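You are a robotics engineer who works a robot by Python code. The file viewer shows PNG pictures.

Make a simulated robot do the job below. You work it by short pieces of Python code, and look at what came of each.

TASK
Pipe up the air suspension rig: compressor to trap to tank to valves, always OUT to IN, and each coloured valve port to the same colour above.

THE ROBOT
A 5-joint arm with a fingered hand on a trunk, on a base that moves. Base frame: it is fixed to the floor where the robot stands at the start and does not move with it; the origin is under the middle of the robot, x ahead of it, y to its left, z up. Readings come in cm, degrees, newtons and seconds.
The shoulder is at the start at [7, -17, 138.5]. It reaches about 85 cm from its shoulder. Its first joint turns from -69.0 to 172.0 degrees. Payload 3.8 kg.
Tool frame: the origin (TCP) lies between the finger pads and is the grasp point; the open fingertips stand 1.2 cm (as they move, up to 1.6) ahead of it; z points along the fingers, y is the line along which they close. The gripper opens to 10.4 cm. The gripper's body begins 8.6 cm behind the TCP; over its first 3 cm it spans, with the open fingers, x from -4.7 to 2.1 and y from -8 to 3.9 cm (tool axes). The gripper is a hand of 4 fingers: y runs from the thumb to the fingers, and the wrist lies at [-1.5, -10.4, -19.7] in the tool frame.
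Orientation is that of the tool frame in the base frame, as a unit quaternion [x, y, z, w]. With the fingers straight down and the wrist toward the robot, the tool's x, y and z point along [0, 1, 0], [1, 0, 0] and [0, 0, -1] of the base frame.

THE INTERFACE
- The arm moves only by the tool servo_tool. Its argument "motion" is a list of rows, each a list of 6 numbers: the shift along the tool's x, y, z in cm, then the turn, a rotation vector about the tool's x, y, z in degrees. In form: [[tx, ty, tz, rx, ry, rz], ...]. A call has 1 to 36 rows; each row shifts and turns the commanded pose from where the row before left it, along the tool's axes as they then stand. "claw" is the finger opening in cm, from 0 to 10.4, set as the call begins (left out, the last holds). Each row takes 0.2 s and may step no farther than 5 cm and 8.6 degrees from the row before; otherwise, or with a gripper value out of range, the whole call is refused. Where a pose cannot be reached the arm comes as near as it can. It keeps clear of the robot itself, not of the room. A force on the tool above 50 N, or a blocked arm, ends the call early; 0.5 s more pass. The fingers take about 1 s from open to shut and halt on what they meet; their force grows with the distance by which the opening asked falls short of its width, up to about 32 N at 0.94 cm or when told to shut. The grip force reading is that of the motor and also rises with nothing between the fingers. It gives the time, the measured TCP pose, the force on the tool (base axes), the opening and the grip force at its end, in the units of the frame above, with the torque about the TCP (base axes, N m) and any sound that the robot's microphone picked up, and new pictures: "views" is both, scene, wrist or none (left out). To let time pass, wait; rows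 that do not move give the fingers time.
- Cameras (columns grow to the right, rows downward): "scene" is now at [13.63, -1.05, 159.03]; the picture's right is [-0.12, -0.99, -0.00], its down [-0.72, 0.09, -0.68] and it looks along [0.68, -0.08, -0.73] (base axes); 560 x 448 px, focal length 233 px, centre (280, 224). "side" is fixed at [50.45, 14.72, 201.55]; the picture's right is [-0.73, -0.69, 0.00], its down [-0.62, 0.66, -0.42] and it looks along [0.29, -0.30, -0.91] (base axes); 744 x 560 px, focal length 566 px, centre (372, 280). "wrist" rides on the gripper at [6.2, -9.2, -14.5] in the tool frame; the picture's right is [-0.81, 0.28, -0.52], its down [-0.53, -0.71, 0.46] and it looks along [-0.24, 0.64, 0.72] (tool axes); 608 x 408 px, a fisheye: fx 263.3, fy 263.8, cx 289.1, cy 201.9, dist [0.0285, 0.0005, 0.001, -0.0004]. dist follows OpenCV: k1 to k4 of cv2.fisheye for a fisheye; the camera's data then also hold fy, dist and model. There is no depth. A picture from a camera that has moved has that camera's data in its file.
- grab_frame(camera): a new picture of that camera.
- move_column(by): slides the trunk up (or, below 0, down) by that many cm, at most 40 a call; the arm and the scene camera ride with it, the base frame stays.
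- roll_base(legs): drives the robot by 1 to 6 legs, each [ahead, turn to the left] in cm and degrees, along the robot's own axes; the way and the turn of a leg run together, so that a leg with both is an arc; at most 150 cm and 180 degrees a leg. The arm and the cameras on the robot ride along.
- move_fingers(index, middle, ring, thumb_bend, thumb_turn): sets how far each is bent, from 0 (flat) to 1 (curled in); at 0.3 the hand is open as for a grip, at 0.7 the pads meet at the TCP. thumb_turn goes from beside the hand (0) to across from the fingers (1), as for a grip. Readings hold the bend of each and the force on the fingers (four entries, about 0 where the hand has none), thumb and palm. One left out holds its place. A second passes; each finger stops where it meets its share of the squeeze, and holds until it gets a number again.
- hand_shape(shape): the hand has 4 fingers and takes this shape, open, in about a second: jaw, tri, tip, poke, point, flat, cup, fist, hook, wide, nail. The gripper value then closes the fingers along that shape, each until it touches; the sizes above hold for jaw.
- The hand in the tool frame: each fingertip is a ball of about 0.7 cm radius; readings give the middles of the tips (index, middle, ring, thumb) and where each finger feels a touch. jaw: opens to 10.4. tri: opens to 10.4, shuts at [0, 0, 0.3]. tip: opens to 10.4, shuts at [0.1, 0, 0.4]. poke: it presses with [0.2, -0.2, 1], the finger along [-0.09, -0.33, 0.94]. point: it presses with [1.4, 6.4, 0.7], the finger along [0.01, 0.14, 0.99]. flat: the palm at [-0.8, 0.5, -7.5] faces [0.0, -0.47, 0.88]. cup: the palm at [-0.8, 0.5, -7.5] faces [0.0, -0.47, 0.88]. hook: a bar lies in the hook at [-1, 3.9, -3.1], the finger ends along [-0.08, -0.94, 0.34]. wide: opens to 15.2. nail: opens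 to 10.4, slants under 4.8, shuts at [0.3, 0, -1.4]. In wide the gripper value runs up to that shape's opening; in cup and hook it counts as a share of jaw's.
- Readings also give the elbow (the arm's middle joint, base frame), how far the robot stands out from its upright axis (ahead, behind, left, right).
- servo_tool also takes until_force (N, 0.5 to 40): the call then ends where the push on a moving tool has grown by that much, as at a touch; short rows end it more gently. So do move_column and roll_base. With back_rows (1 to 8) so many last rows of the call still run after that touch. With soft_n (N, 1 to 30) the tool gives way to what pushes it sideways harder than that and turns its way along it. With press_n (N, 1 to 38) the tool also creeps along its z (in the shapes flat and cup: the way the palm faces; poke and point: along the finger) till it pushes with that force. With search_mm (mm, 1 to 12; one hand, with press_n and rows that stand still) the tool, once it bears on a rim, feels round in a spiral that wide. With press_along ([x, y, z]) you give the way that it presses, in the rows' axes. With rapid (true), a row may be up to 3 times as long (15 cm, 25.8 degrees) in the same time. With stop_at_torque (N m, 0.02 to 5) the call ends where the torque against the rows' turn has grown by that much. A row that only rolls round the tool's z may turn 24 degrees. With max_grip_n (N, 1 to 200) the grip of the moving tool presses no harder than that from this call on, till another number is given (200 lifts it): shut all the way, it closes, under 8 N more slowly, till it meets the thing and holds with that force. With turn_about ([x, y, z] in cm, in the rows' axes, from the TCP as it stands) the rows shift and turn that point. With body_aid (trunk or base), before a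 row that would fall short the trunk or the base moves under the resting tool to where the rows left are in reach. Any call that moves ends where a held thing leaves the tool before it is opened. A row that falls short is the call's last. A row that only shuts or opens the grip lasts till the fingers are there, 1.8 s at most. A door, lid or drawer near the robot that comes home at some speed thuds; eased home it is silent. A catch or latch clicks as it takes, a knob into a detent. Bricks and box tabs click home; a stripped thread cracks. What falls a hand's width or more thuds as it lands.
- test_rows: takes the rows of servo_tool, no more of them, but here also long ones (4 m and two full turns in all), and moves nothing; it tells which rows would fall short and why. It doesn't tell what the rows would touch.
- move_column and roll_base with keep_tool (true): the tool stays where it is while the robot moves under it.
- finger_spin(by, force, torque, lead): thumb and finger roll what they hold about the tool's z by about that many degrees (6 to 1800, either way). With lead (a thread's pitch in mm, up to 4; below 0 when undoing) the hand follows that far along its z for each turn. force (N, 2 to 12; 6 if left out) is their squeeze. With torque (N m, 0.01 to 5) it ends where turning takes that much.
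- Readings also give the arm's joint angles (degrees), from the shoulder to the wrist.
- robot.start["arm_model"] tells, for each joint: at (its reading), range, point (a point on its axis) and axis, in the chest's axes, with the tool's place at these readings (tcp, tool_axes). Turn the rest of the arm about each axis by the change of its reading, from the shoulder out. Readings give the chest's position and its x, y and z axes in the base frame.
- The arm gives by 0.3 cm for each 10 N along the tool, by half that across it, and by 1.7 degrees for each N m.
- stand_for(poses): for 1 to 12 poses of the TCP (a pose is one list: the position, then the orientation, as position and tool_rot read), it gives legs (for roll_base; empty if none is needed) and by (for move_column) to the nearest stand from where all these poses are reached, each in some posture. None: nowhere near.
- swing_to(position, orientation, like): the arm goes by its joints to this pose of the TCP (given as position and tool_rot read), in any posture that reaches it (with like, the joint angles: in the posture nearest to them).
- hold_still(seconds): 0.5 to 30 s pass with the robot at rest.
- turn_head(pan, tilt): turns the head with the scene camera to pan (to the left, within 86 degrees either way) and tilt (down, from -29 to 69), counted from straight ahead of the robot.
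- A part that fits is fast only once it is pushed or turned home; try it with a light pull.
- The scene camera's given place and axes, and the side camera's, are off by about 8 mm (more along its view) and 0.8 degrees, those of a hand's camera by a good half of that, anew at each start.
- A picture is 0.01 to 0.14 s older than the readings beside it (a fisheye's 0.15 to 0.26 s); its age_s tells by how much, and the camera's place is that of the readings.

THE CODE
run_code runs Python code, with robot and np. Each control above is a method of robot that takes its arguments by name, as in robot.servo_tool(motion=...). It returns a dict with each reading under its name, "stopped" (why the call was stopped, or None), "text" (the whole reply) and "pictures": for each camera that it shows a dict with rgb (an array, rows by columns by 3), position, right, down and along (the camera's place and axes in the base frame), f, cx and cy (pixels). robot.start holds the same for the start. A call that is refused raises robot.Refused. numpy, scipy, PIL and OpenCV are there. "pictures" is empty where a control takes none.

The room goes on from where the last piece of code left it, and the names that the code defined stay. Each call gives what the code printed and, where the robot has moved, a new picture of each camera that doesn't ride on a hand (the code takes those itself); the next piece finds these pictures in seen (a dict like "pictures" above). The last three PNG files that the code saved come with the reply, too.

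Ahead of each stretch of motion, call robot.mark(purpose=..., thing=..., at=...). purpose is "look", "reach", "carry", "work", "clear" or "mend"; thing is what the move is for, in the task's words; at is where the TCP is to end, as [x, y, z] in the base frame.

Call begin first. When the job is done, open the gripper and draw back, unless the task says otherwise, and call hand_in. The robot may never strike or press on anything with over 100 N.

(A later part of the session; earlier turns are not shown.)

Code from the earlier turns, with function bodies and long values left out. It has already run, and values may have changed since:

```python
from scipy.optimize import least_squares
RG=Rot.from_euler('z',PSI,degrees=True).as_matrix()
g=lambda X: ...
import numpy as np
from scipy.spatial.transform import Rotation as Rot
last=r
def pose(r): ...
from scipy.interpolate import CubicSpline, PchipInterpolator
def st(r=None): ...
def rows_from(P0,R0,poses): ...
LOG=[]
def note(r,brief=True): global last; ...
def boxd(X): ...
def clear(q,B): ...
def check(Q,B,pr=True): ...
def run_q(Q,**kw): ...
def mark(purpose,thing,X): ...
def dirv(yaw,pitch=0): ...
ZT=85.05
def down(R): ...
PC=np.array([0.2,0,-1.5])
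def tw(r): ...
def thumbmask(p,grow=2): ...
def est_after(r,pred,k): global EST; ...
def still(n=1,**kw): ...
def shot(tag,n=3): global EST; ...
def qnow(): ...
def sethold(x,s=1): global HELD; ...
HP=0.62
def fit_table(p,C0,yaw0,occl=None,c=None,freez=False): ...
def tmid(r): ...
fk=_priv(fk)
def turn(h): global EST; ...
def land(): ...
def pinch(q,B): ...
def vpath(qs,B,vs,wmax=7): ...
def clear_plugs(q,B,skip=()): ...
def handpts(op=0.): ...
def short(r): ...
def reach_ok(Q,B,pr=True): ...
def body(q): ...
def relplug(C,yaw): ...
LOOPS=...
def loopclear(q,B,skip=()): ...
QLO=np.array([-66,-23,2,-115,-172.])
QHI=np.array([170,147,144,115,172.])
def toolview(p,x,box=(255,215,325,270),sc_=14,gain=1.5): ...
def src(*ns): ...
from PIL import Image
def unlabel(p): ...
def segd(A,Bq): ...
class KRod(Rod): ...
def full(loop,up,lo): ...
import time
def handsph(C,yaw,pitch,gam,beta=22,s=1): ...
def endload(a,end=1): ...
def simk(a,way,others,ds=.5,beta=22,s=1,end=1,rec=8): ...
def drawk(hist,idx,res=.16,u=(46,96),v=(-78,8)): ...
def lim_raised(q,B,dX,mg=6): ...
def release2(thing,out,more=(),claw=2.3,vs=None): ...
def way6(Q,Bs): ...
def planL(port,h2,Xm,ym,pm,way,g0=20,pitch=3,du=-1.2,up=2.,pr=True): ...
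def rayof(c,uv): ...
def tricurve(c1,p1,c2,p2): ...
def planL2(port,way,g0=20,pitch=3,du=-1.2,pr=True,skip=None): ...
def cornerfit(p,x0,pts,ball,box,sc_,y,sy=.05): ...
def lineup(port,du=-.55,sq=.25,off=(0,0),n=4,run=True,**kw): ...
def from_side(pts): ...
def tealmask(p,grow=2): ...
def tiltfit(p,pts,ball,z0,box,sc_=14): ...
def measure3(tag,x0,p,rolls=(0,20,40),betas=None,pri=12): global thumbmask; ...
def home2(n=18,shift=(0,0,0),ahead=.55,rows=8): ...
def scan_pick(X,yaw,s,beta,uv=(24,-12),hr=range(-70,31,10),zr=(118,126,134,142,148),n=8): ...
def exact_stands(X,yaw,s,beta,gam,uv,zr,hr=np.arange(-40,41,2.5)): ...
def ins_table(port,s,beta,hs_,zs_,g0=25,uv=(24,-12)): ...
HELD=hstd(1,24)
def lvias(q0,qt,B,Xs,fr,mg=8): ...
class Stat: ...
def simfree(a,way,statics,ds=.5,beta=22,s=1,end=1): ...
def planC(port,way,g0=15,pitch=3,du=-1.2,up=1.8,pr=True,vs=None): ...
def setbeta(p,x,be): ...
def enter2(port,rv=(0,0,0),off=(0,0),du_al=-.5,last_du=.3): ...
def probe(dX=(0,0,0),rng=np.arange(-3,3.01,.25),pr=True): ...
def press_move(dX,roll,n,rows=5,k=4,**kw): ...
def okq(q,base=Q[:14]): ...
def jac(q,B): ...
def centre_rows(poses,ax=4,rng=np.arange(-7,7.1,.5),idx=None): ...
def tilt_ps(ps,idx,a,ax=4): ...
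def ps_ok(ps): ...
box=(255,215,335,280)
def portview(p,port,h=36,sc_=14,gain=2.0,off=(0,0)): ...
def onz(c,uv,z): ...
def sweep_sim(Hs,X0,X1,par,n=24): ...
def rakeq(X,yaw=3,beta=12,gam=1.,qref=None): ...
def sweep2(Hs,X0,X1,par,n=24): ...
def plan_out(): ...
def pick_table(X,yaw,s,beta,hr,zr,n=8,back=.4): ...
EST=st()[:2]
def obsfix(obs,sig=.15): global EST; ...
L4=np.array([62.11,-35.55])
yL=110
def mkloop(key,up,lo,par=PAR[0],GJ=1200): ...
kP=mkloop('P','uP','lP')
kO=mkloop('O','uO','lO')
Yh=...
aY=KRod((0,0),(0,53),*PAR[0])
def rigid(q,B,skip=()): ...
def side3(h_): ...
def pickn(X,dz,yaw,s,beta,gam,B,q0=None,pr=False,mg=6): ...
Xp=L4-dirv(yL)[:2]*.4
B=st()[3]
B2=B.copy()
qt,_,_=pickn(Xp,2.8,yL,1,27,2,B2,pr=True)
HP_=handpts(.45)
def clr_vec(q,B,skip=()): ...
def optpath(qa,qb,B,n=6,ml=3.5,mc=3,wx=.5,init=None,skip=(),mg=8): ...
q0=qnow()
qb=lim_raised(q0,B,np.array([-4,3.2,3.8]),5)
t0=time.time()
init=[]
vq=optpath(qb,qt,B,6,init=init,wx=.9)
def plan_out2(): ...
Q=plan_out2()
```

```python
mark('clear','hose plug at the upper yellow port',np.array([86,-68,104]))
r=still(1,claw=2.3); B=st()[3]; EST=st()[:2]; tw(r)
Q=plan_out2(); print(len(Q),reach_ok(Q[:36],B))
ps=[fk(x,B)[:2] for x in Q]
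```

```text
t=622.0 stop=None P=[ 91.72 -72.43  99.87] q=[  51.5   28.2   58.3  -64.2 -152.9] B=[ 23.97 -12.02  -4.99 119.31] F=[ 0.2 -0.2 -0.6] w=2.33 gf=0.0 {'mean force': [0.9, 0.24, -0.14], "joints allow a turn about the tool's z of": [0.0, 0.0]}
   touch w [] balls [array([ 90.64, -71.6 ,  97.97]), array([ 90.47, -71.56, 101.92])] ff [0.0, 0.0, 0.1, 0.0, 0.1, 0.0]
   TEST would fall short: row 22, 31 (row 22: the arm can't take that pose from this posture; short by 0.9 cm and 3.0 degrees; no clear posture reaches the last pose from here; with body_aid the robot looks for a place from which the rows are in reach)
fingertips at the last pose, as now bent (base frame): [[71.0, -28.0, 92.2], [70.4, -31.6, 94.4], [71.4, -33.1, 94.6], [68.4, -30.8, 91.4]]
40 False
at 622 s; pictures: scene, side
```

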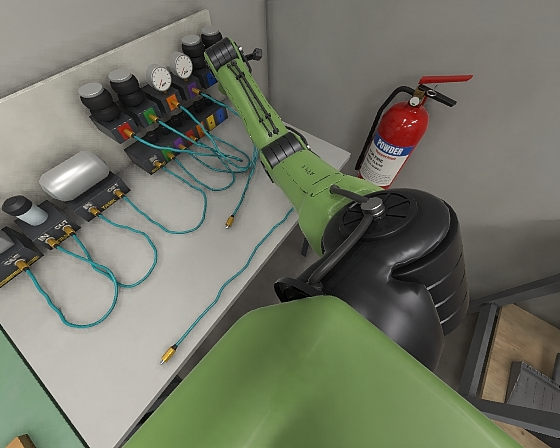

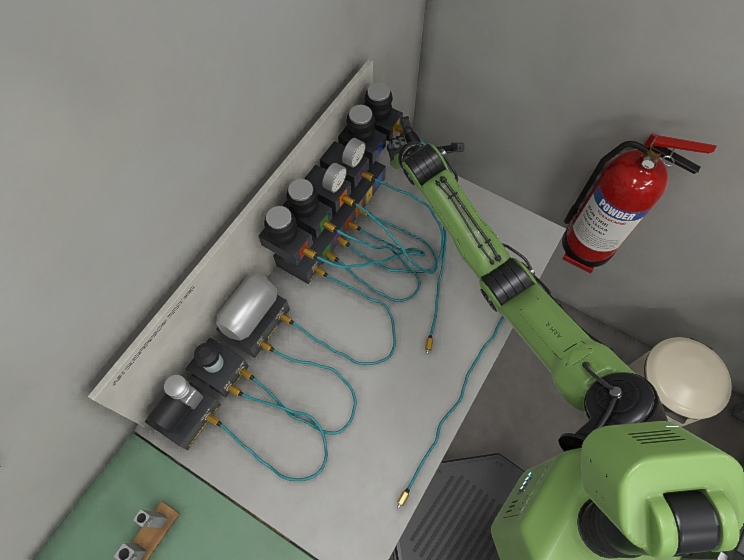

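```python
import re,json
def tips_at(row):
    t=robot.test_rows(motion=[row])['text']; return np.array(json.loads(t.split('(base frame): ')[1].split('\n')[0])),t[:60]
Pm,Rm=pose(last); tp=np.array(last['fingertips'])
a,t=tips_at([0,0,0,0,0,0]); print((a-(Pm+tp@Rm.T)).round(2),t)
for ax in range(3):
    row=[0]*6; row[ax]=100; a2,t=tips_at(row); print((a2-a).mean(0).round(2),(Rm[:,ax]*100).round(2),t)
for i in (17,19,21,23,26,29,32,35):
    Uu,Ss,Vv=np.linalg.svd(jac(Q[i],B)); print(i,Q[i].round(0),Ss.round(2),Uu[:,-1].round(2))
```

```text
[[-0.37 -0.25 -0.07]
 [-0.4  -0.23 -0.07]
 [-0.49 -0.29 -0.09]
 [-0.4  -0.36 -0.12]] every row is in reach
fingertips at the last pose, as now be
[-54.35 -83.62  -7.  ] [-54.99 -83.23  -6.93] would fall short: row 1 (row 1: the arm can't take that pose
[  0.85   7.82 -99.7 ] [  1.03   7.62 -99.7 ] would fall short: row 1 (row 1: the arm can't take that pose
[ 83.95 -54.22  -3.58] [ 83.51 -54.9   -3.33] would fall short: row 1 (row 1: the arm is stretched; short 
17 [ 14.  45. 108. -39. -55.] [1.35 0.82 0.4  0.21 0.13] [ 0.16 -0.1   0.19  0.31  0.72  0.56]
19 [  7.  51. 111. -30. -38.] [1.31 0.82 0.4  0.19 0.12] [ 0.37 -0.    0.18  0.2   0.83  0.33]
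21 [  1.  58. 113. -22. -20.] [1.27 0.85 0.4  0.17 0.12] [0.59 0.1  0.09 0.05 0.79 0.1 ]
23 [ -5.  65. 114. -13.  -2.] [1.21 0.89 0.4  0.16 0.12] [ 0.76  0.18 -0.04 -0.07  0.62 -0.03]
26 [-14.  78. 114.  -2.  24.] [1.1  0.96 0.39 0.15 0.14] [ 0.88  0.23 -0.23 -0.09  0.33  0.05]
29 [-22.  89. 114.   8.  49.] [1.04 0.95 0.38 0.17 0.15] [ 0.86  0.22 -0.34  0.04  0.19  0.25]
32 [-30.  97. 114.  16.  71.] [1.06 0.87 0.38 0.18 0.16] [ 0.77  0.21 -0.4   0.2   0.17  0.37]
35 [-38. 104. 113.  20.  91.] [1.06 0.8  0.37 0.19 0.17] [ 0.68  0.21 -0.44  0.34  0.18  0.39]
at 622 s; pictures: scene, side
```

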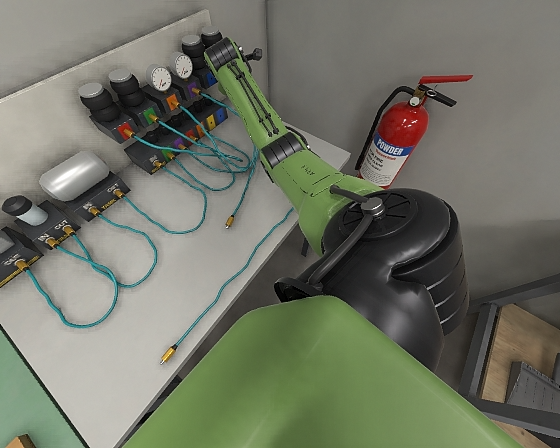

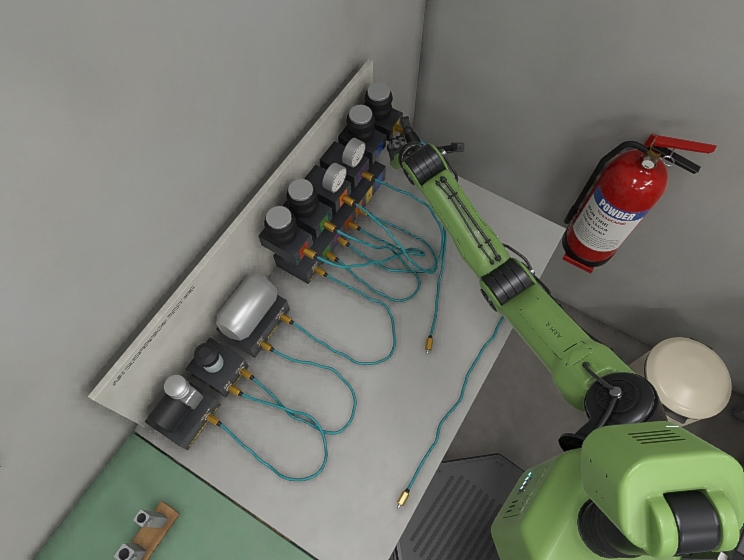

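```python
def cmd():
    a=tips_at([0]*6)[0]; M=np.array([(tips_at([150*(k==ax) for k in range(3)]+[0,0,0])[0]-a).mean(0) for ax in range(3)]).T
    Uu,_,Vv=np.linalg.svd(M); Rb=Uu@Vv; Pb=(a-np.array(last['fingertips'])@Rb.T).mean(0); P,R=g(Pb),RG.T@Rb
    print('   cmd-EST',(P-EST[0]).round(2),np.degrees(Rot.from_matrix(R@EST[1].T).as_rotvec()).round(2)); return P,R
qs_=qnow(); Q=plan_out2(); EST=cmd(); print(reach_ok(Q[:36],B),len(Q))
def ok_long(Q,B):
    Q2=list(Q[:30])+list(Q[30:])[::-1][::max(1,(len(Q)-25)//5)][::-1]; return reach_ok(Q2[:36],B)
print(ok_long(Q,B))
```

```text
cmd-EST [-0.44 -0.18 -0.09] [0.12 0.06 0.45]
True 40
True
at 622 s; pictures: scene, side
```

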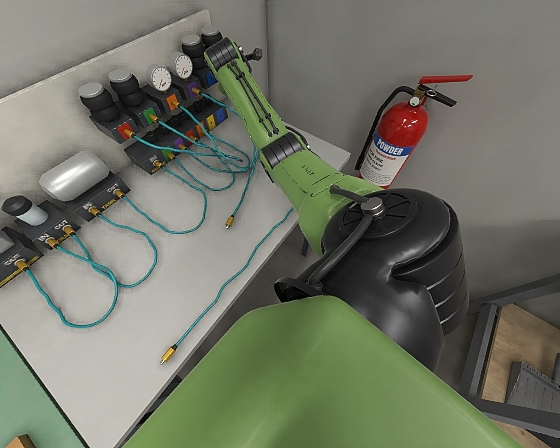

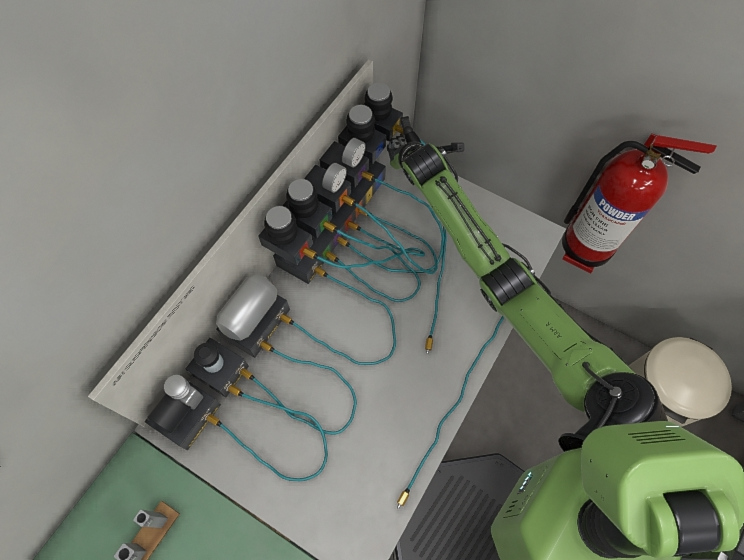

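```python
r=run_q(Q[:6]); assert not r['stopped'] and not short(r)
mark('reach','free plug of the yellow hose',np.array([62.2,-35.9,85]))
EST=cmd(); assert reach_ok(Q[6:],B)
r=run_q(Q[6:]); assert not r['stopped'] and not short(r)
r=turn(2.9); HELD['s']=1; p=shot('L4 pre')
C,yw,im=fit_table(p,np.r_[L4,ZT+HP],110,occl=thumbmask(p)|tealmask(p)); relplug(C,yw)
Image.fromarray(p['rgb']).resize((1216,816)).save('w.png'); Image.fromarray(im).save('f.png')
```

```text
t=623.6 stop=None P=[ 87.91 -69.32 103.08] q=[  45.4   29.4   77.3  -78.6 -149.9] B=[ 23.94 -12.    -4.99 119.31] F=[ 0.3 -0.2 -0.1] w=2.33 gf=0.2 {"joints allow a turn about the tool's z of": [0.0, 0.0]}
   err [ 0.2   0.22 -0.1 ] [ 0.06 -0.36  0.19]
   cmd-EST [-0.14 -0.08  0.07] [-0.04  0.19 -0.11]
t=631.2 stop=None P=[ 58.1  -40.32  87.43] q=[-47.3 110.2 113.1  23.8 110. ] B=[ 23.97 -12.02  -4.99 119.28] F=[ 0.  -0.3  0.4] w=2.33 gf=0.1 {"joints allow a turn about the tool's z of": [0.0, 0.0]}
   err [0.09 0.02 0.03] [-0.03  0.02  0.08]
base 7.9 (2.76, 7, 0)
t=632.5 stop=None P=[ 61.68 -35.46  87.3 ] q=[-47.3 110.2 113.1  23.7 110. ] B=[ 24.   -12.     2.65 119.29] F=[-0.4 -0.1 -0.2] w=2.33 gf=0.1 
table plug [ 62.12 -35.52  85.67] yaw 109.8  cost/n 0.49
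   pinch behind centre 0.33 lat 0.3 hand yaw -57.6 ball z [np.float64(88.44), np.float64(88.69)]
at 633 s; pictures: scene, side, w.png, f.png
```

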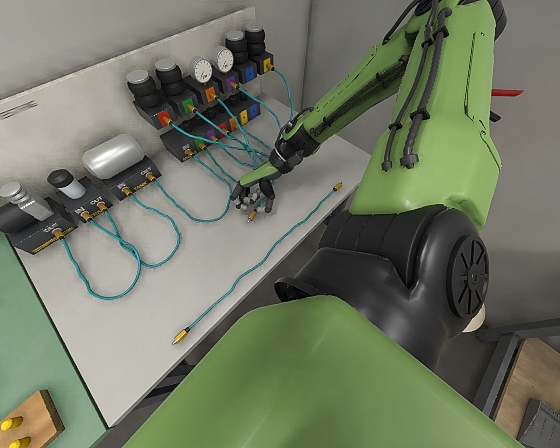

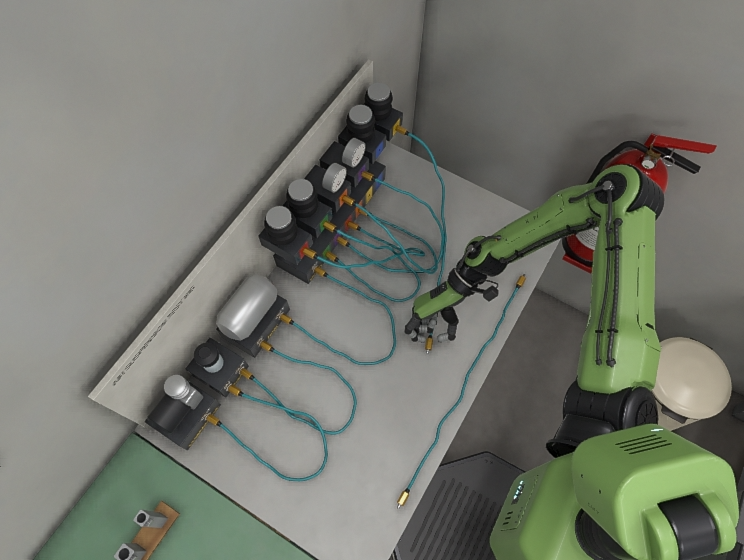

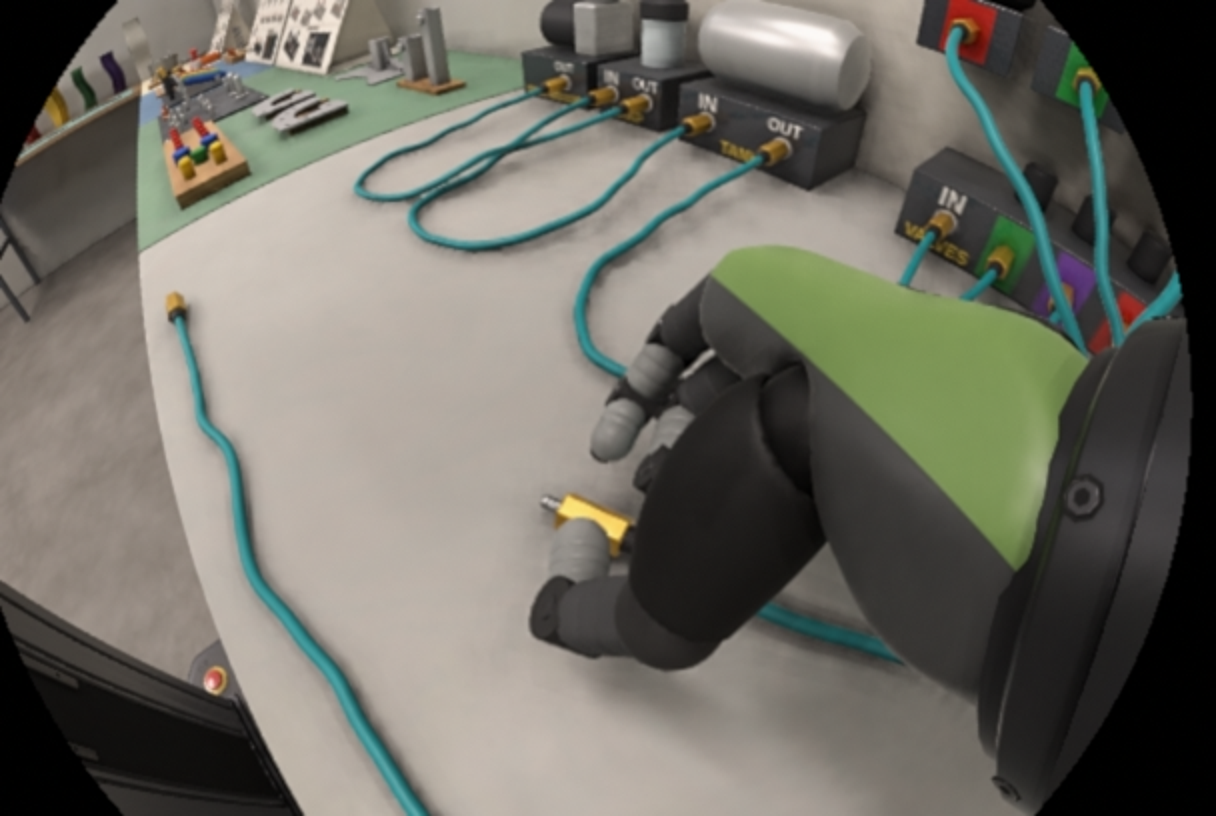

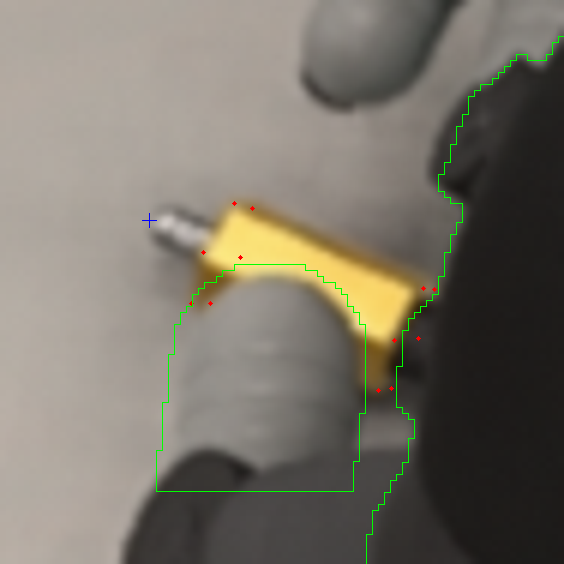

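```python
def descend2(X,yaw,s,beta,gam=1.8,back=.45,lat=0.,mid=1.2):
    global EST
    B=st()[3]; d=dirv(yaw); n=np.array([-d[1],d[0]]); Xp=np.array(X[:2])-d[:2]*back+n*lat; q0=qnow()
    qs=[pickn(Xp,mid,yaw,s,beta,gam,B,q0,True)[0],pickn(Xp,.15,yaw,s,beta,gam,B,q0,True)[0]]
    Q=vpath([q0]+qs,B,[1.2,.9,.35]); m=check(Q,B); assert m>.05 and reach_ok(Q,B)
    r=run_q(Q); assert not short(r) and not r['stopped']; return land()
c_=cmd()
r=descend2(C,110,1,29)
p=shot('L4 landed')
C2,yw2,im=fit_table(p,np.r_[C[:2],ZT+HP],110,occl=thumbmask(p)|tealmask(p)); relplug(C2,yw2)
Image.fromarray(p['rgb']).crop((180,140,420,340)).resize((960,800),Image.BICUBIC).save('w.png'); Image.fromarray(im).save('f.png')
```

```text
cmd-EST [-0.07  0.02  0.06] [ 0.02 -0.13  0.03]
   pickn [ 62.3 -35.9] 1.2 [ 4.5 -0.   2.7] [-48. 107. 117.  12. 111.]
   pickn [ 62.3 -35.9] 0.15 [-0.4  0.  -0.3] [-48. 105. 120.   3. 111.]
rows 4 minclear (0.39, 2, 0) at 3 margin 17.6
 tcp [[61.8, -35.4, 86.5], [62.0, -35.4, 85.7], [62.0, -35.4, 85.1], [62.0, -35.4, 84.6]] [ 62.05 -35.44  84.64]
t=634.0 stop=None P=[ 62.04 -35.4   84.52] q=[-48.4 105.1 120.4   3.5 110.6] B=[ 23.97 -12.03   2.64 119.29] F=[0.4 0.  0.4] w=2.33 gf=0.1 {"joints allow a turn about the tool's z of": [0.0, 0.0]}
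   err [-0.01  0.04 -0.12] [ 0.08 -0.07  0.07]
t=634.9 stop=None P=[ 62.03 -35.52  84.52] q=[-48.5 104.9 120.2   3.7 110.4] B=[ 23.96 -12.02   2.64 119.31] F=[0.1 0.4 0.8] w=2.34 gf=0.0 {'mean force': [0.18, 0.02, 0.91], 'touch': [[-0.25, 2.33, -0.9], None, None, None], 'out of reach, approached as far as the arm can': "row 3 (row 3: the arm can't take that pose from this posture; short by 0.0 cm and 0.0 degrees)", "joints allow a turn about the tool's z of": [0.0, 0.0]}
   touch w [array([ 64.46, -35.35,  85.12]), None, None, None] balls [array([ 63.99, -35.18,  85.74]), array([ 60.38, -36.77,  86.01])] ff [1.4, 0.2, 0.0, 0.1, 0.0, 0.1]
   torque [-0.03 -0.06  0.01]
table plug [ 62.05 -35.57  85.67] yaw 109.4  cost/n 0.83
   pinch behind centre 0.38 lat -0.03 hand yaw -70.4 ball z [np.float64(85.72), np.float64(85.98)]
at 635 s; pictures: scene, side, w.png, f.png
```

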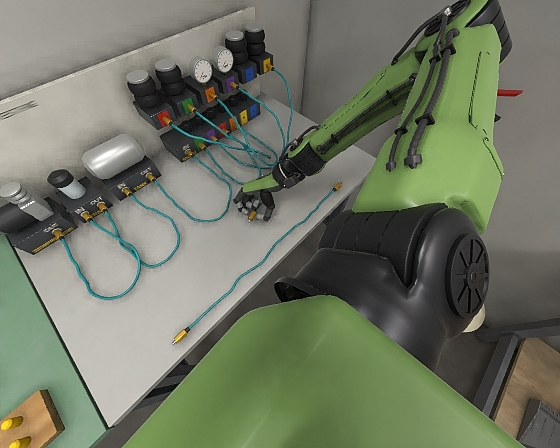

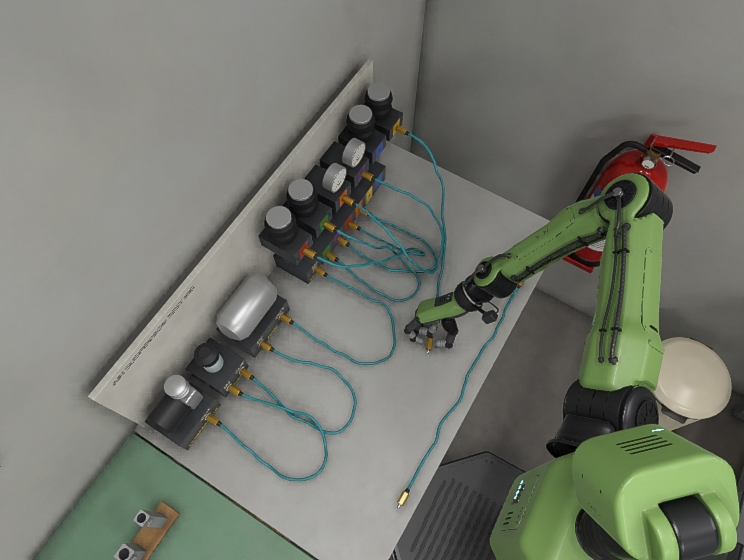

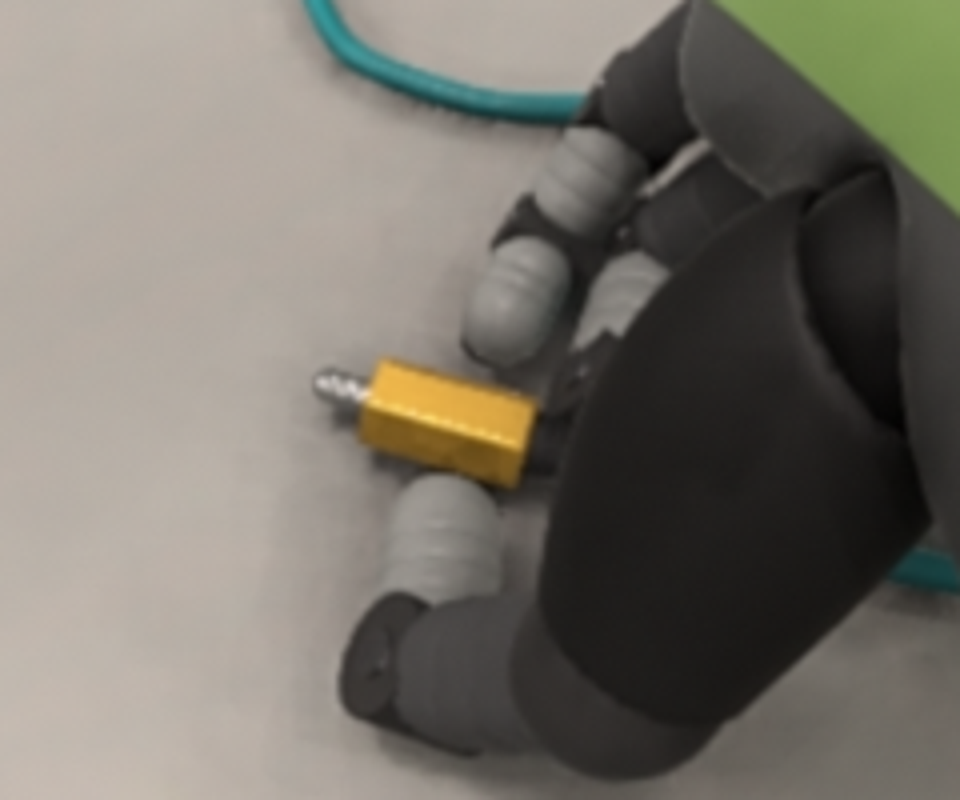

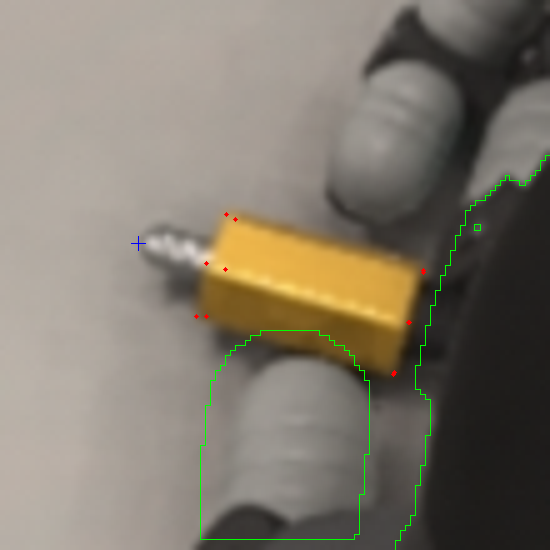

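```python
def onman(P,R,B,q0=None,w=(1,1,1)):
    """nearest pose that the arm can take with the pinch kept in place"""
    X=P+R@PC; q=least_squares(lambda z:np.r_[(fk(z,B)[0]+fk(z,B)[1]@PC-X)*30,np.degrees(Rot.from_matrix(fk(z,B)[1]@R.T).as_rotvec())*w],st()[2] if q0 is None else q0).x; return fk(q,B)[:2]
B=st()[3]; Pc,Rc=cmd(); P1,R1=onman(Pc+[0,0,-.1],Rc,B); P1=P1+[0,0,.1]; rows=rows_from(Pc,Rc,[(P1,R1)]); print(np.round(rows,2))
r=note(robot.servo_tool(motion=rows+[[0]*6]*6,claw=0,max_grip_n=200,press_n=3,press_along=down(R1))); est_after(r,None,1); tw(r)
p=shot('L4 shut'); P,R=EST; Ct=R.T@(np.r_[C2[:2],ZT+.7]-P); dt=R.T@dirv(109.5); x0=np.r_[Ct,np.degrees(np.arcsin(dt[2])),0,30]; print(x0,tmid(last))
Image.fromarray(toolview(p,x0,box,14,gain=1.1)).save('t.png')
```

```text
cmd-EST [-0.02  0.11 -0.2 ] [-0.19  0.05 -0.05]
[[-0.07 -0.05 -0.05 -0.23 -2.76  2.37]]
t=635.6 stop=None P=[ 61.99 -35.45  84.39] q=[-48.5 105.2 121.1   1.3 110.8] B=[ 23.95 -12.     2.64 119.31] F=[1.6 0.1 4.3] w=1.24 gf=11.5 {'touch': [[-0.1, 1.25, -1.0], None, None, [0.04, -0.84, -1.28]], 'out of reach, approached as far as the arm can': "row 1 (row 1: the arm can't take that pose from this posture; short by 0.1 cm and 2.0 degrees)", "joints allow a turn about the tool's z of": [0.0, 0.0]}
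   touch w [array([ 63.38, -35.57,  85.19]), None, None, array([ 61.41, -36.24,  85.57])] balls [array([ 63.2 , -35.52,  85.74]), array([ 60.82, -36.44,  85.83])] ff [4.3, 0.3, 0.1, 0.0, 1.1, 0.0]
[ 0.47 -0.05 -1.28 27.75  0.   30.  ] [-0.03  0.21 -1.14]
at 636 s; pictures: scene, side, t.png
```

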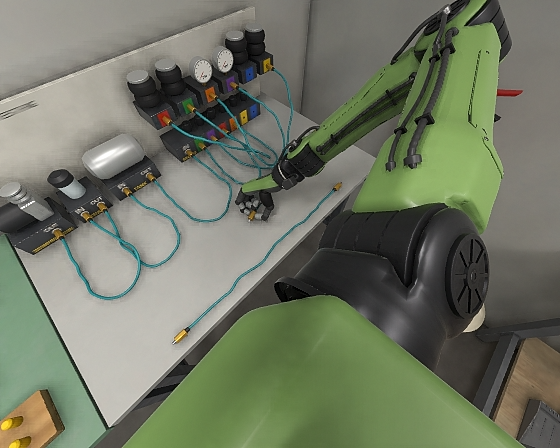

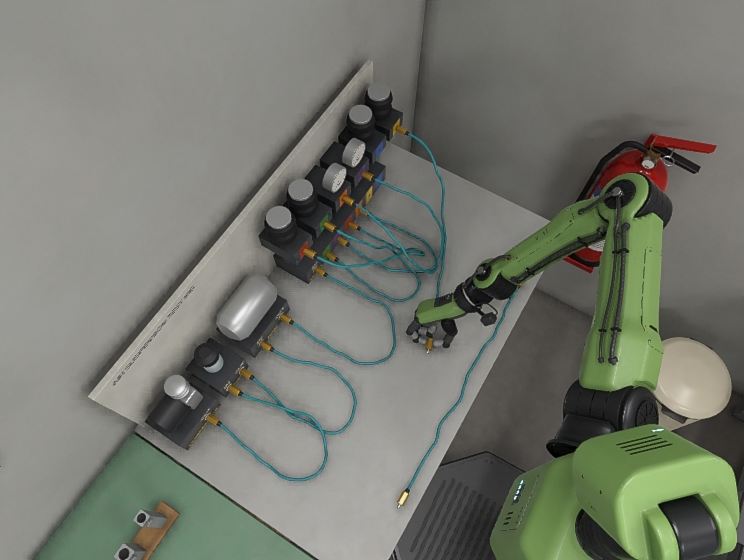

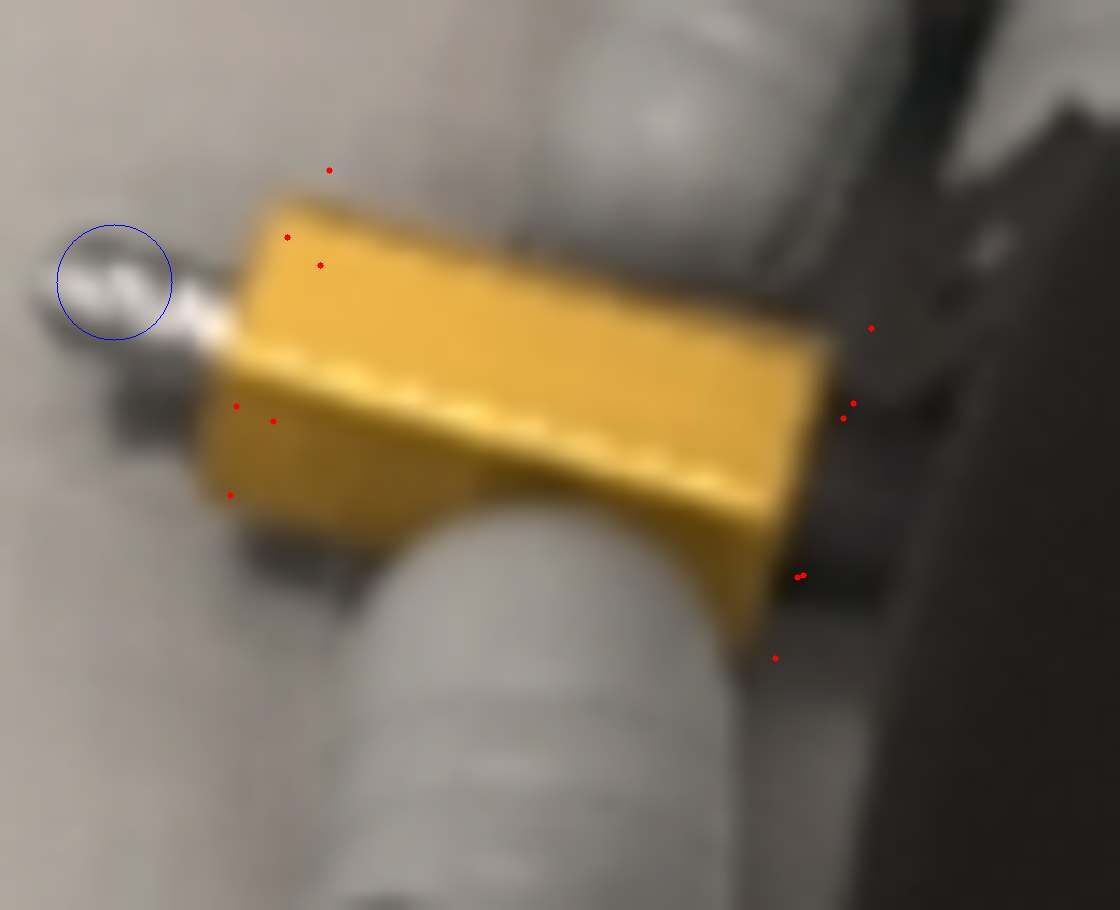

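```python
r=note(robot.hold_still(seconds=.5)); EST=st()[:2]; tw(r); print(r['fingertips'])
p=shot('L4 shut'); P,R=EST; Ct=R.T@(np.r_[C2[:2],ZT+.7]-P); dt=R.T@dirv(109.5); x0=np.r_[Ct,np.degrees(np.arcsin(dt[2])),0,30]; print(x0,tmid(last))
Image.fromarray(toolview(p,x0,box,14,gain=1.1)).save('t.png')
```

```text
t=636.2 stop=None P=[ 61.95 -35.44  84.3 ] q=[-48.7 105.2 121.2   1.2 110.8] B=[ 23.96 -12.02   2.63 119.3 ] F=[ 0.8 -1.1  1.1] w=0.85 gf=14.3 {'mean force': [0.09, -0.25, 0.56], 'touch': [[0.61, 0.42, -1.35], None, None, [0.38, -0.78, -1.49]]}
   touch w [array([ 62.42, -35.37,  85.76]), None, None, array([ 61.37, -36.01,  85.82])] balls [array([ 63.04, -35.24,  85.81]), array([ 60.99, -36.3 ,  85.91])] ff [14.6, 0.0, 0.0, 0.0, 16.2, 0.1]
[[0.58, 1.04, -1.44], [-0.81, -0.3, -5.21], [-2.47, -0.74, -6.01], [0.28, -1.24, -1.62]]
[ 0.46 -0.01 -1.34 27.78  0.   30.  ] [ 0.49 -0.18 -1.42]
at 636 s; pictures: scene, side, t.png
```

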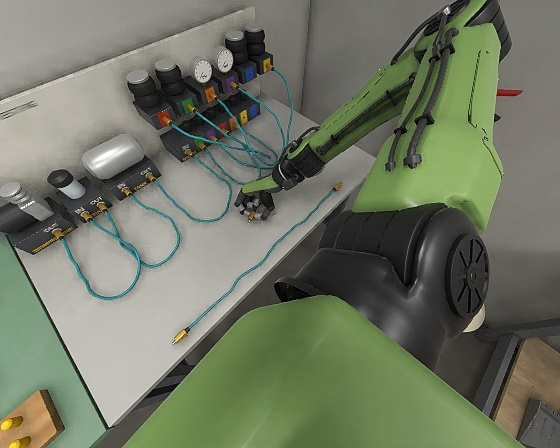

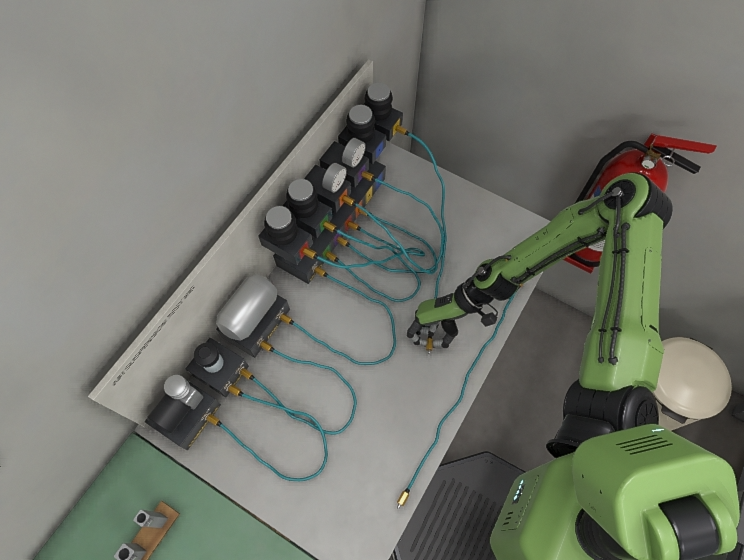

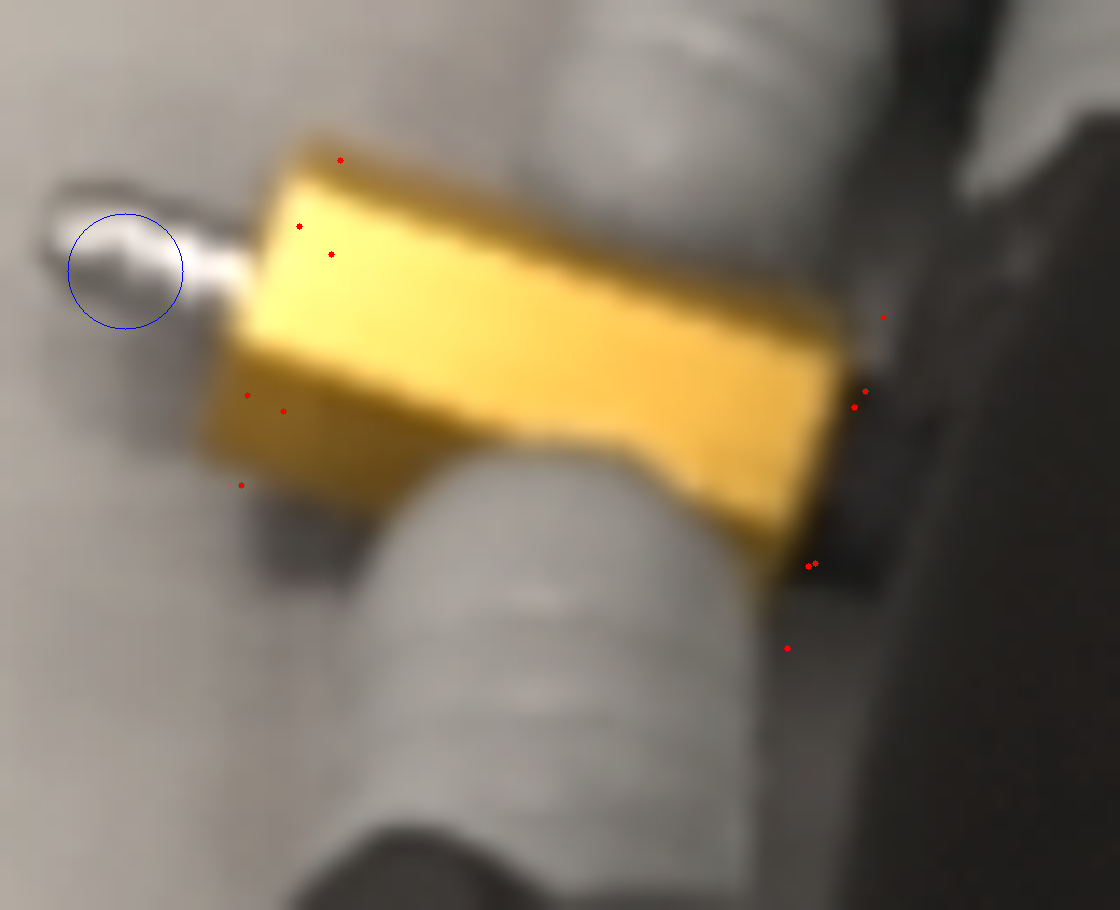

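```python
print([(l['time_s'],l['bend'],l['fingertips'][1],l['fingertips'][2]) for l in LOG[-6:]])
pts=[(318,125),(290,170),(232,335),(198,450),(855,318),(848,360),(782,545)]
x=cornerfit(p,x0,pts,(103,235),box,14,-.1,.05); sethold(x,1)
Image.fromarray(toolview(p,x,box,14,gain=1.1)).save('t.png'); print(EST[0]+EST[1]@HELD['C'],EST[1]@HELD['d'])
wayL=[((65,-55,93.5),30,10,.3),((70,-62,92.5),10,9,.52),((77,-64,90.8),5,7,.7),((83.3,-62.8,89),8,5,.85),((87,-60.3,88),3,4,.95)]
Q1,qm,Q2,W6=planL('lY',-8,(62,-47,92.5),60,10,wayL,g0=18,pitch=3)
```

```text
[(631.2, [0.71, 0.93, 0.95, 0.5, 1.0], [-0.88, -0.39, -4.65], [-2.57, -0.66, -5.53]), (632.5, [0.71, 0.93, 0.95, 0.5, 1.0], [-0.88, -0.39, -4.65], [-2.57, -0.66, -5.53]), (634.0, [0.71, 0.93, 0.95, 0.5, 1.0], [-0.88, -0.39, -4.65], [-2.57, -0.66, -5.53]), (634.9, [0.71, 0.93, 0.95, 0.5, 1.0], [-0.88, -0.39, -4.65], [-2.57, -0.66, -5.53]), (635.6, [0.74, 0.93, 0.95, 0.5, 1.0], [-0.74, -0.36, -4.7], [-2.57, -0.66, -5.53]), (636.2, [0.75, 0.96, 0.98, 0.5, 1.0], [-0.81, -0.3, -5.21], [-2.47, -0.74, -6.01])]
   cornerfit [ 0.66 -0.08 -1.44 24.95  1.72 38.09] cost 3.5 sd [0.03 0.04 0.07 1.67 1.09 2.05]
[ 61.95 -35.47  85.93] [-0.29  0.96  0.05]
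   gam 15.1 lean 27.8 [ 46.  20.  59. -76.  82.] home [ 52.  19.  49. -72.  81.] [(1, 9, 0.88), (2, 9, 0.48), (9, 9, 0.92), (17, 13, 0.91)] (-0.37, 'uP', [-1.5, -6.5, -15.0])
[ 62. -36.  86. 107.   3.   2.] [-49. 105. 121.   1. 111.] (0.12, 2, 0) (4.2, 'G', 6) (18.3, 'vIN') 102
[ 62. -36.  87. 111.   8.   2.] [-48. 106. 117.  13. 112.] (1.19, 7, 0) (4.4, 'G', 6) (18.47, 'vIN') 103
[ 64. -35.  89. 108.  10.   0.] [-44. 105. 117.  13. 116.] (3.02, 7, 0) (4.2, 'G', 6) (16.85, 'vIN') 103
[ 66. -35.  90.  99.   9.  -2.] [-41. 101. 121.   1. 119.] (3.92, 7, 0) (3.7, 'G', 7) (14.89, 'vIN') 100
[ 67. -36.  90.  89.   6.  -5.] [-40.  99. 126. -13. 121.] (4.36, 9, 0) (3.3, 'G', 7) (13.86, 'vIN') 98
[ 68. -37.  91.  79.   4.  -7.] [-38.  96. 131. -28. 123.] (4.86, 9, 0) (3.0, 'G', 7) (13.85, 'vIN') 95
[ 68. -38.  92.  69.   2. -10.] [-37.  93. 136. -43. 124.] (5.66, 9, 0) (2.7, 'G', 7) (14.07, 'uG') 93
[ 67. -40.  92.  62.   1. -11.] [-36.  92. 139. -50. 125.] (6.17, 9, 0) (3.1, 'G', 1) (15.04, 'uG') 92
[ 66. -42.  92.  59.   1. -11.] [-36.  92. 139. -50. 125.] (6.17, 9, 0) (2.7, 'G', 2) (16.94, 'uG') 92
[ 64. -44.  92.  56.   1. -11.] [-36.  92. 139. -50. 125.] (6.17, 9, 0) (3.0, 'O', 2) (18.52, 'uO') 92
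[ 62. -47.  92.  53.   1. -11.] [-36.  92. 139. -50. 125.] (6.17, 9, 0) (4.4, 'O', 2) (20.34, 'uO') 92
[ 63. -49.  93.  45.   5. -13.] [-32.  84. 138. -55. 123.] (6.49, 9, 0) (5.2, 'O', 21) (20.38, 'uO') 84
[ 64. -52.  93.  37.   8. -15.] [-26.  75. 135. -60. 119.] (6.83, 9, 0) (5.6, 'P', 2) (19.69, 'uP') 76
[ 66. -56.  94.  25.  11. -16.] [-17.  64. 130. -67. 113.] (6.96, 9, 0) (5.2, 'P', 19) (19.46, 'uP') 71
[ 68. -60.  93.  14.  10. -15.] [ -5.  52. 123. -75. 102.] (6.48, 9, 0) (4.0, 'P', 33) (19.01, 'uP') 62
[ 72. -62.  92.   9.   9. -11.] [  8.  42. 112. -79.  93.] (6.14, 9, 0) (0.8, 'P', 9) (15.11, 'uY') 52
[ 77. -64.  91.   5.   8.  -6.] [ 19.  35. 100. -79.  86.] (5.29, 9, 0) (0.6, 'P', 10) (11.35, 'lO') 44
[ 81. -63.  90.   7.   5.  -2.] [ 27.  30.  88. -77.  79.] (4.19, 7, 0) (0.3, 'P', 11) (7.44, 'lO') 41
[ 84. -62.  89.   8.   5.   2.] [ 34.  26.  79. -75.  76.] (3.12, 7, 0) (-1.4, 'P', 14) (4.14, 'lO') 39
[ 87. -61.  88.   4.   4.   8.] [ 39.  22.  71. -77.  78.] (2.18, 2, 0) (-2.3, 'P', 14) (1.55, 'lO') 37
[ 88. -60.  88.   1.   3.  13.] [ 44.  20.  63. -77.  81.] (1.33, 2, 0) (-2.0, 'P', 15) (0.64, 'lO') 36
[ 89. -60.  87.  -0.   3.  15.] [ 46.  20.  59. -76.  82.] (0.95, 2, 0) (-2.4, 'P', 15) (0.42, 'lO') 36
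   rows 13 21 margin 5.3
at 636 s; pictures: t.png
```

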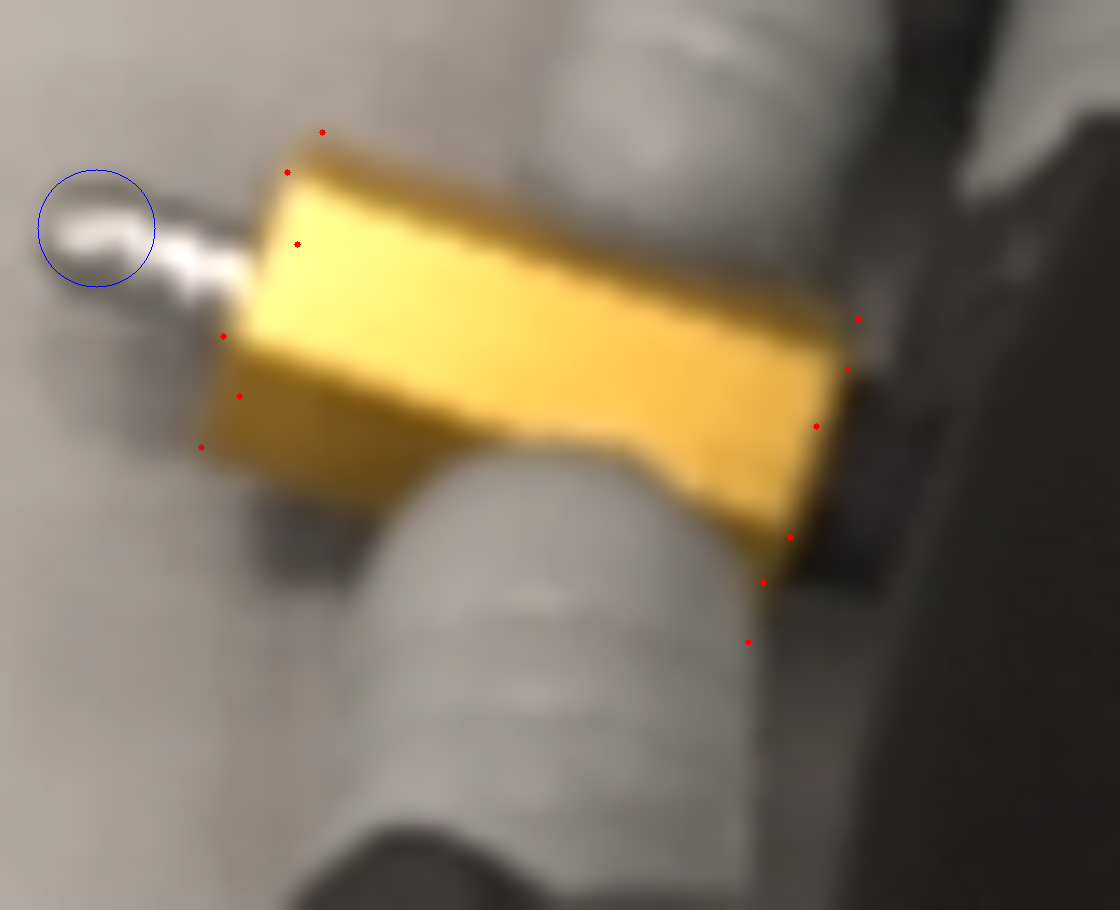

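```python
wayL=[((64.5,-56.5,93.5),28,10,.3),((70.5,-63.5,92.5),8,9,.52),((78,-66,90.8),2,7,.7),((84.5,-65,89.2),6,5,.85),((87.5,-61.8,88.1),4,4,.95)]
Q1,qm,Q2,W6=planL('lY',-12,(60.5,-49,92),56,8,wayL,g0=18,pitch=3)
a1,os_,hist=simk(aY,W6+[np.r_[91.1,-59.75,87.6,0,0,W6[-1][5]+2]],[kP,kO],ds=.6,beta=26)
for h_ in hist[::12]+[hist[-1]]: print('  ',h_[0].round(0),'tw',round(np.degrees(h_[3])),'F',h_[4][0].round(0),'Mup',round(h_[4][1]),'Mz',round(h_[4][2]),h_[1][:,0].min().round(0),h_[1][:,1].min().round(0))
Image.fromarray(drawk([hist[int(len(hist)*f)-1] for f in (.35,.5,.65,.8,.9,1)],range(6),v=(-84,-28),res=.13)).save('s.png'); Image.fromarray(np.vstack([side3(hist[int(len(hist)*.88)]),side3(hist[-1])])).save('t.png')
```

```text
gam 18.3 lean 27.8 [ 51.  15.  53. -75.  80.] home [ 57.  14.  40. -69.  79.] [(1, 9, 0.86), (2, 9, 0.47), (7, 0, 0.88), (9, 9, 0.93), (17, 13, 0.93)] (-0.23, 'uP', [-1.5, -6.5, -15.0])
[ 62. -36.  86. 107.   3.   2.] [-49. 105. 121.   1. 111.] (0.12, 2, 0) (4.2, 'G', 6) (18.3, 'vIN') 102
[ 62. -36.  87. 111.   8.   2.] [-48. 106. 117.  12. 112.] (1.09, 7, 0) (4.4, 'G', 6) (18.47, 'vIN') 103
[ 63. -35.  89. 110.  11.   0.] [-45. 105. 116.  15. 115.] (2.85, 7, 0) (4.3, 'G', 6) (17.17, 'vIN') 103
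[ 66. -35.  90. 101.  10.  -2.] [-42. 102. 119.   5. 119.] (3.87, 7, 0) (3.8, 'G', 7) (15.2, 'vIN') 100
[ 67. -36.  90.  92.   8.  -4.] [-40.  99. 123.  -7. 121.] (4.45, 9, 0) (3.4, 'G', 7) (13.97, 'vIN') 98
[ 68. -36.  91.  82.   7.  -6.] [-38.  96. 128. -20. 123.] (4.85, 9, 0) (3.1, 'G', 53) (13.57, 'vIN') 95
[ 69. -37.  92.  73.   5.  -9.] [-37.  93. 133. -34. 124.] (5.48, 9, 0) (2.6, 'G', 7) (13.75, 'uG') 93
[ 68. -40.  92.  66.   4. -10.] [-36.  92. 135. -41. 125.] (5.88, 9, 0) (2.3, 'G', 7) (14.63, 'uG') 92
[ 66. -43.  92.  62.   4. -10.] [-36.  92. 135. -41. 125.] (5.88, 9, 0) (2.2, 'O', 1) (17.22, 'uO') 92
[ 63. -46.  92.  58.   4. -10.] [-36.  92. 135. -41. 125.] (5.88, 9, 0) (3.2, 'O', 2) (19.37, 'uO') 92
[ 61. -49.  92.  53.   4. -10.] [-36.  92. 135. -41. 125.] (5.88, 9, 0) (6.0, 'O', 2) (22.25, 'uO') 92
[ 61. -51.  93.  48.   6. -14.] [-31.  82. 135. -47. 118.] (6.19, 9, 0) (7.0, 'O', 21) (21.95, 'uP') 82
[ 63. -54.  93.  39.   8. -18.] [-23.  68. 134. -54. 108.] (6.32, 9, 0) (7.0, 'P', 2) (21.47, 'uP') 69
[ 65. -57.  94.  27.  11. -18.] [-10.  52. 130. -65.  96.] (6.95, 9, 0) (5.9, 'P', 19) (20.09, 'uP') 62
[ 68. -61.  93.  15.  10. -15.] [  1.  43. 122. -75.  90.] (6.71, 9, 0) (4.5, 'P', 33) (19.24, 'uP') 53
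[ 71. -63.  93.   8.   9.  -9.] [ 12.  37. 111. -79.  86.] (6.43, 9, 0) (2.3, 'P', 9) (15.82, 'uY') 45
[ 75. -65.  92.   4.   9.  -4.] [ 22.  31.  98. -79.  83.] (6.15, 9, 0) (2.1, 'P', 37) (12.12, 'uY') 41
[ 80. -66.  91.   2.   6.   2.] [ 32.  26.  84. -78.  78.] (4.59, 7, 0) (2.7, 'P', 41) (8.63, 'uP') 39
[ 84. -65.  90.   6.   5.   4.] [ 39.  23.  72. -73.  73.] (3.75, 7, 0) (1.6, 'P', 15) (5.31, 'uP') 38
[ 86. -64.  89.   5.   5.   8.] [ 44.  20.  64. -72.  73.] (2.67, 2, 0) (-0.4, 'P', 15) (3.26, 'uP') 36
[ 88. -62.  88.   4.   4.  13.] [ 48.  17.  58. -73.  75.] (1.84, 2, 0) (-1.7, 'P', 15) (2.31, 'lO') 34
[ 89. -60.  88.   1.   3.  17.] [ 50.  16.  54. -74.  78.] (1.08, 2, 0) (-2.5, 'P', 15) (1.03, 'lO') 33
[ 89. -60.  87.   0.   3.  18.] [ 51.  15.  53. -75.  80.] (0.78, 2, 0) (-2.6, 'P', 15) (0.62, 'lO') 32
   rows 13 23 margin 8.8
   [ 62. -36.  86. 109.   5.   2.] tw -4 F [  8. -20. -26.] Mup 35 Mz 16 62.0 -71.0
   [ 66. -36.  90.  98.   9.  -3.] tw -1 F [ -0.  -0. -33.] Mup 118 Mz 16 66.0 -71.0
   [ 69. -39.  92.  67.   4. -10.] tw -16 F [  2.  -0. -38.] Mup 188 Mz 79 67.0 -71.0
   [ 64. -44.  92.  60.   4. -10.] tw -32 F [  2.   3. -37.] Mup 190 Mz 102 62.0 -71.0
   [ 61. -50.  93.  50.   5. -13.] tw -50 F [  5.   3. -37.] Mup 201 Mz 153 58.0 -72.0
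   [ 64. -56.  93.  31.  10. -19.] tw -67 F [  2.   8. -32.] Mup 189 Mz 117 59.0 -74.0
   [ 68. -61.  93.  14.  10. -14.] tw -72 F [ -0.  13. -29.] Mup 165 Mz 74 60.0 -76.0
   [ 74. -64.  93.   6.  10.  -7.] tw -56 F [ -3.  16. -30.] Mup 145 Mz 21 63.0 -79.0
   [ 80. -66.  90.   3.   6.   2.] tw -13 F [ -4.  15. -34.] Mup 146 Mz -10 67.0 -80.0
   [ 86. -64.  89.   5.   5.   8.] tw 29 F [ -3.  12. -32.] Mup 120 Mz -36 69.0 -78.0
   [ 91. -60.  88.   0.   0.  20.] tw 36 F [ -2.  10. -31.] Mup 113 Mz -34 71.0 -74.0
   [ 91. -60.  88.   0.   0.  20.] tw 36 F [  1.  11. -30.] Mup 111 Mz -42 71.0 -74.0
at 636 s; pictures: s.png, t.png
```

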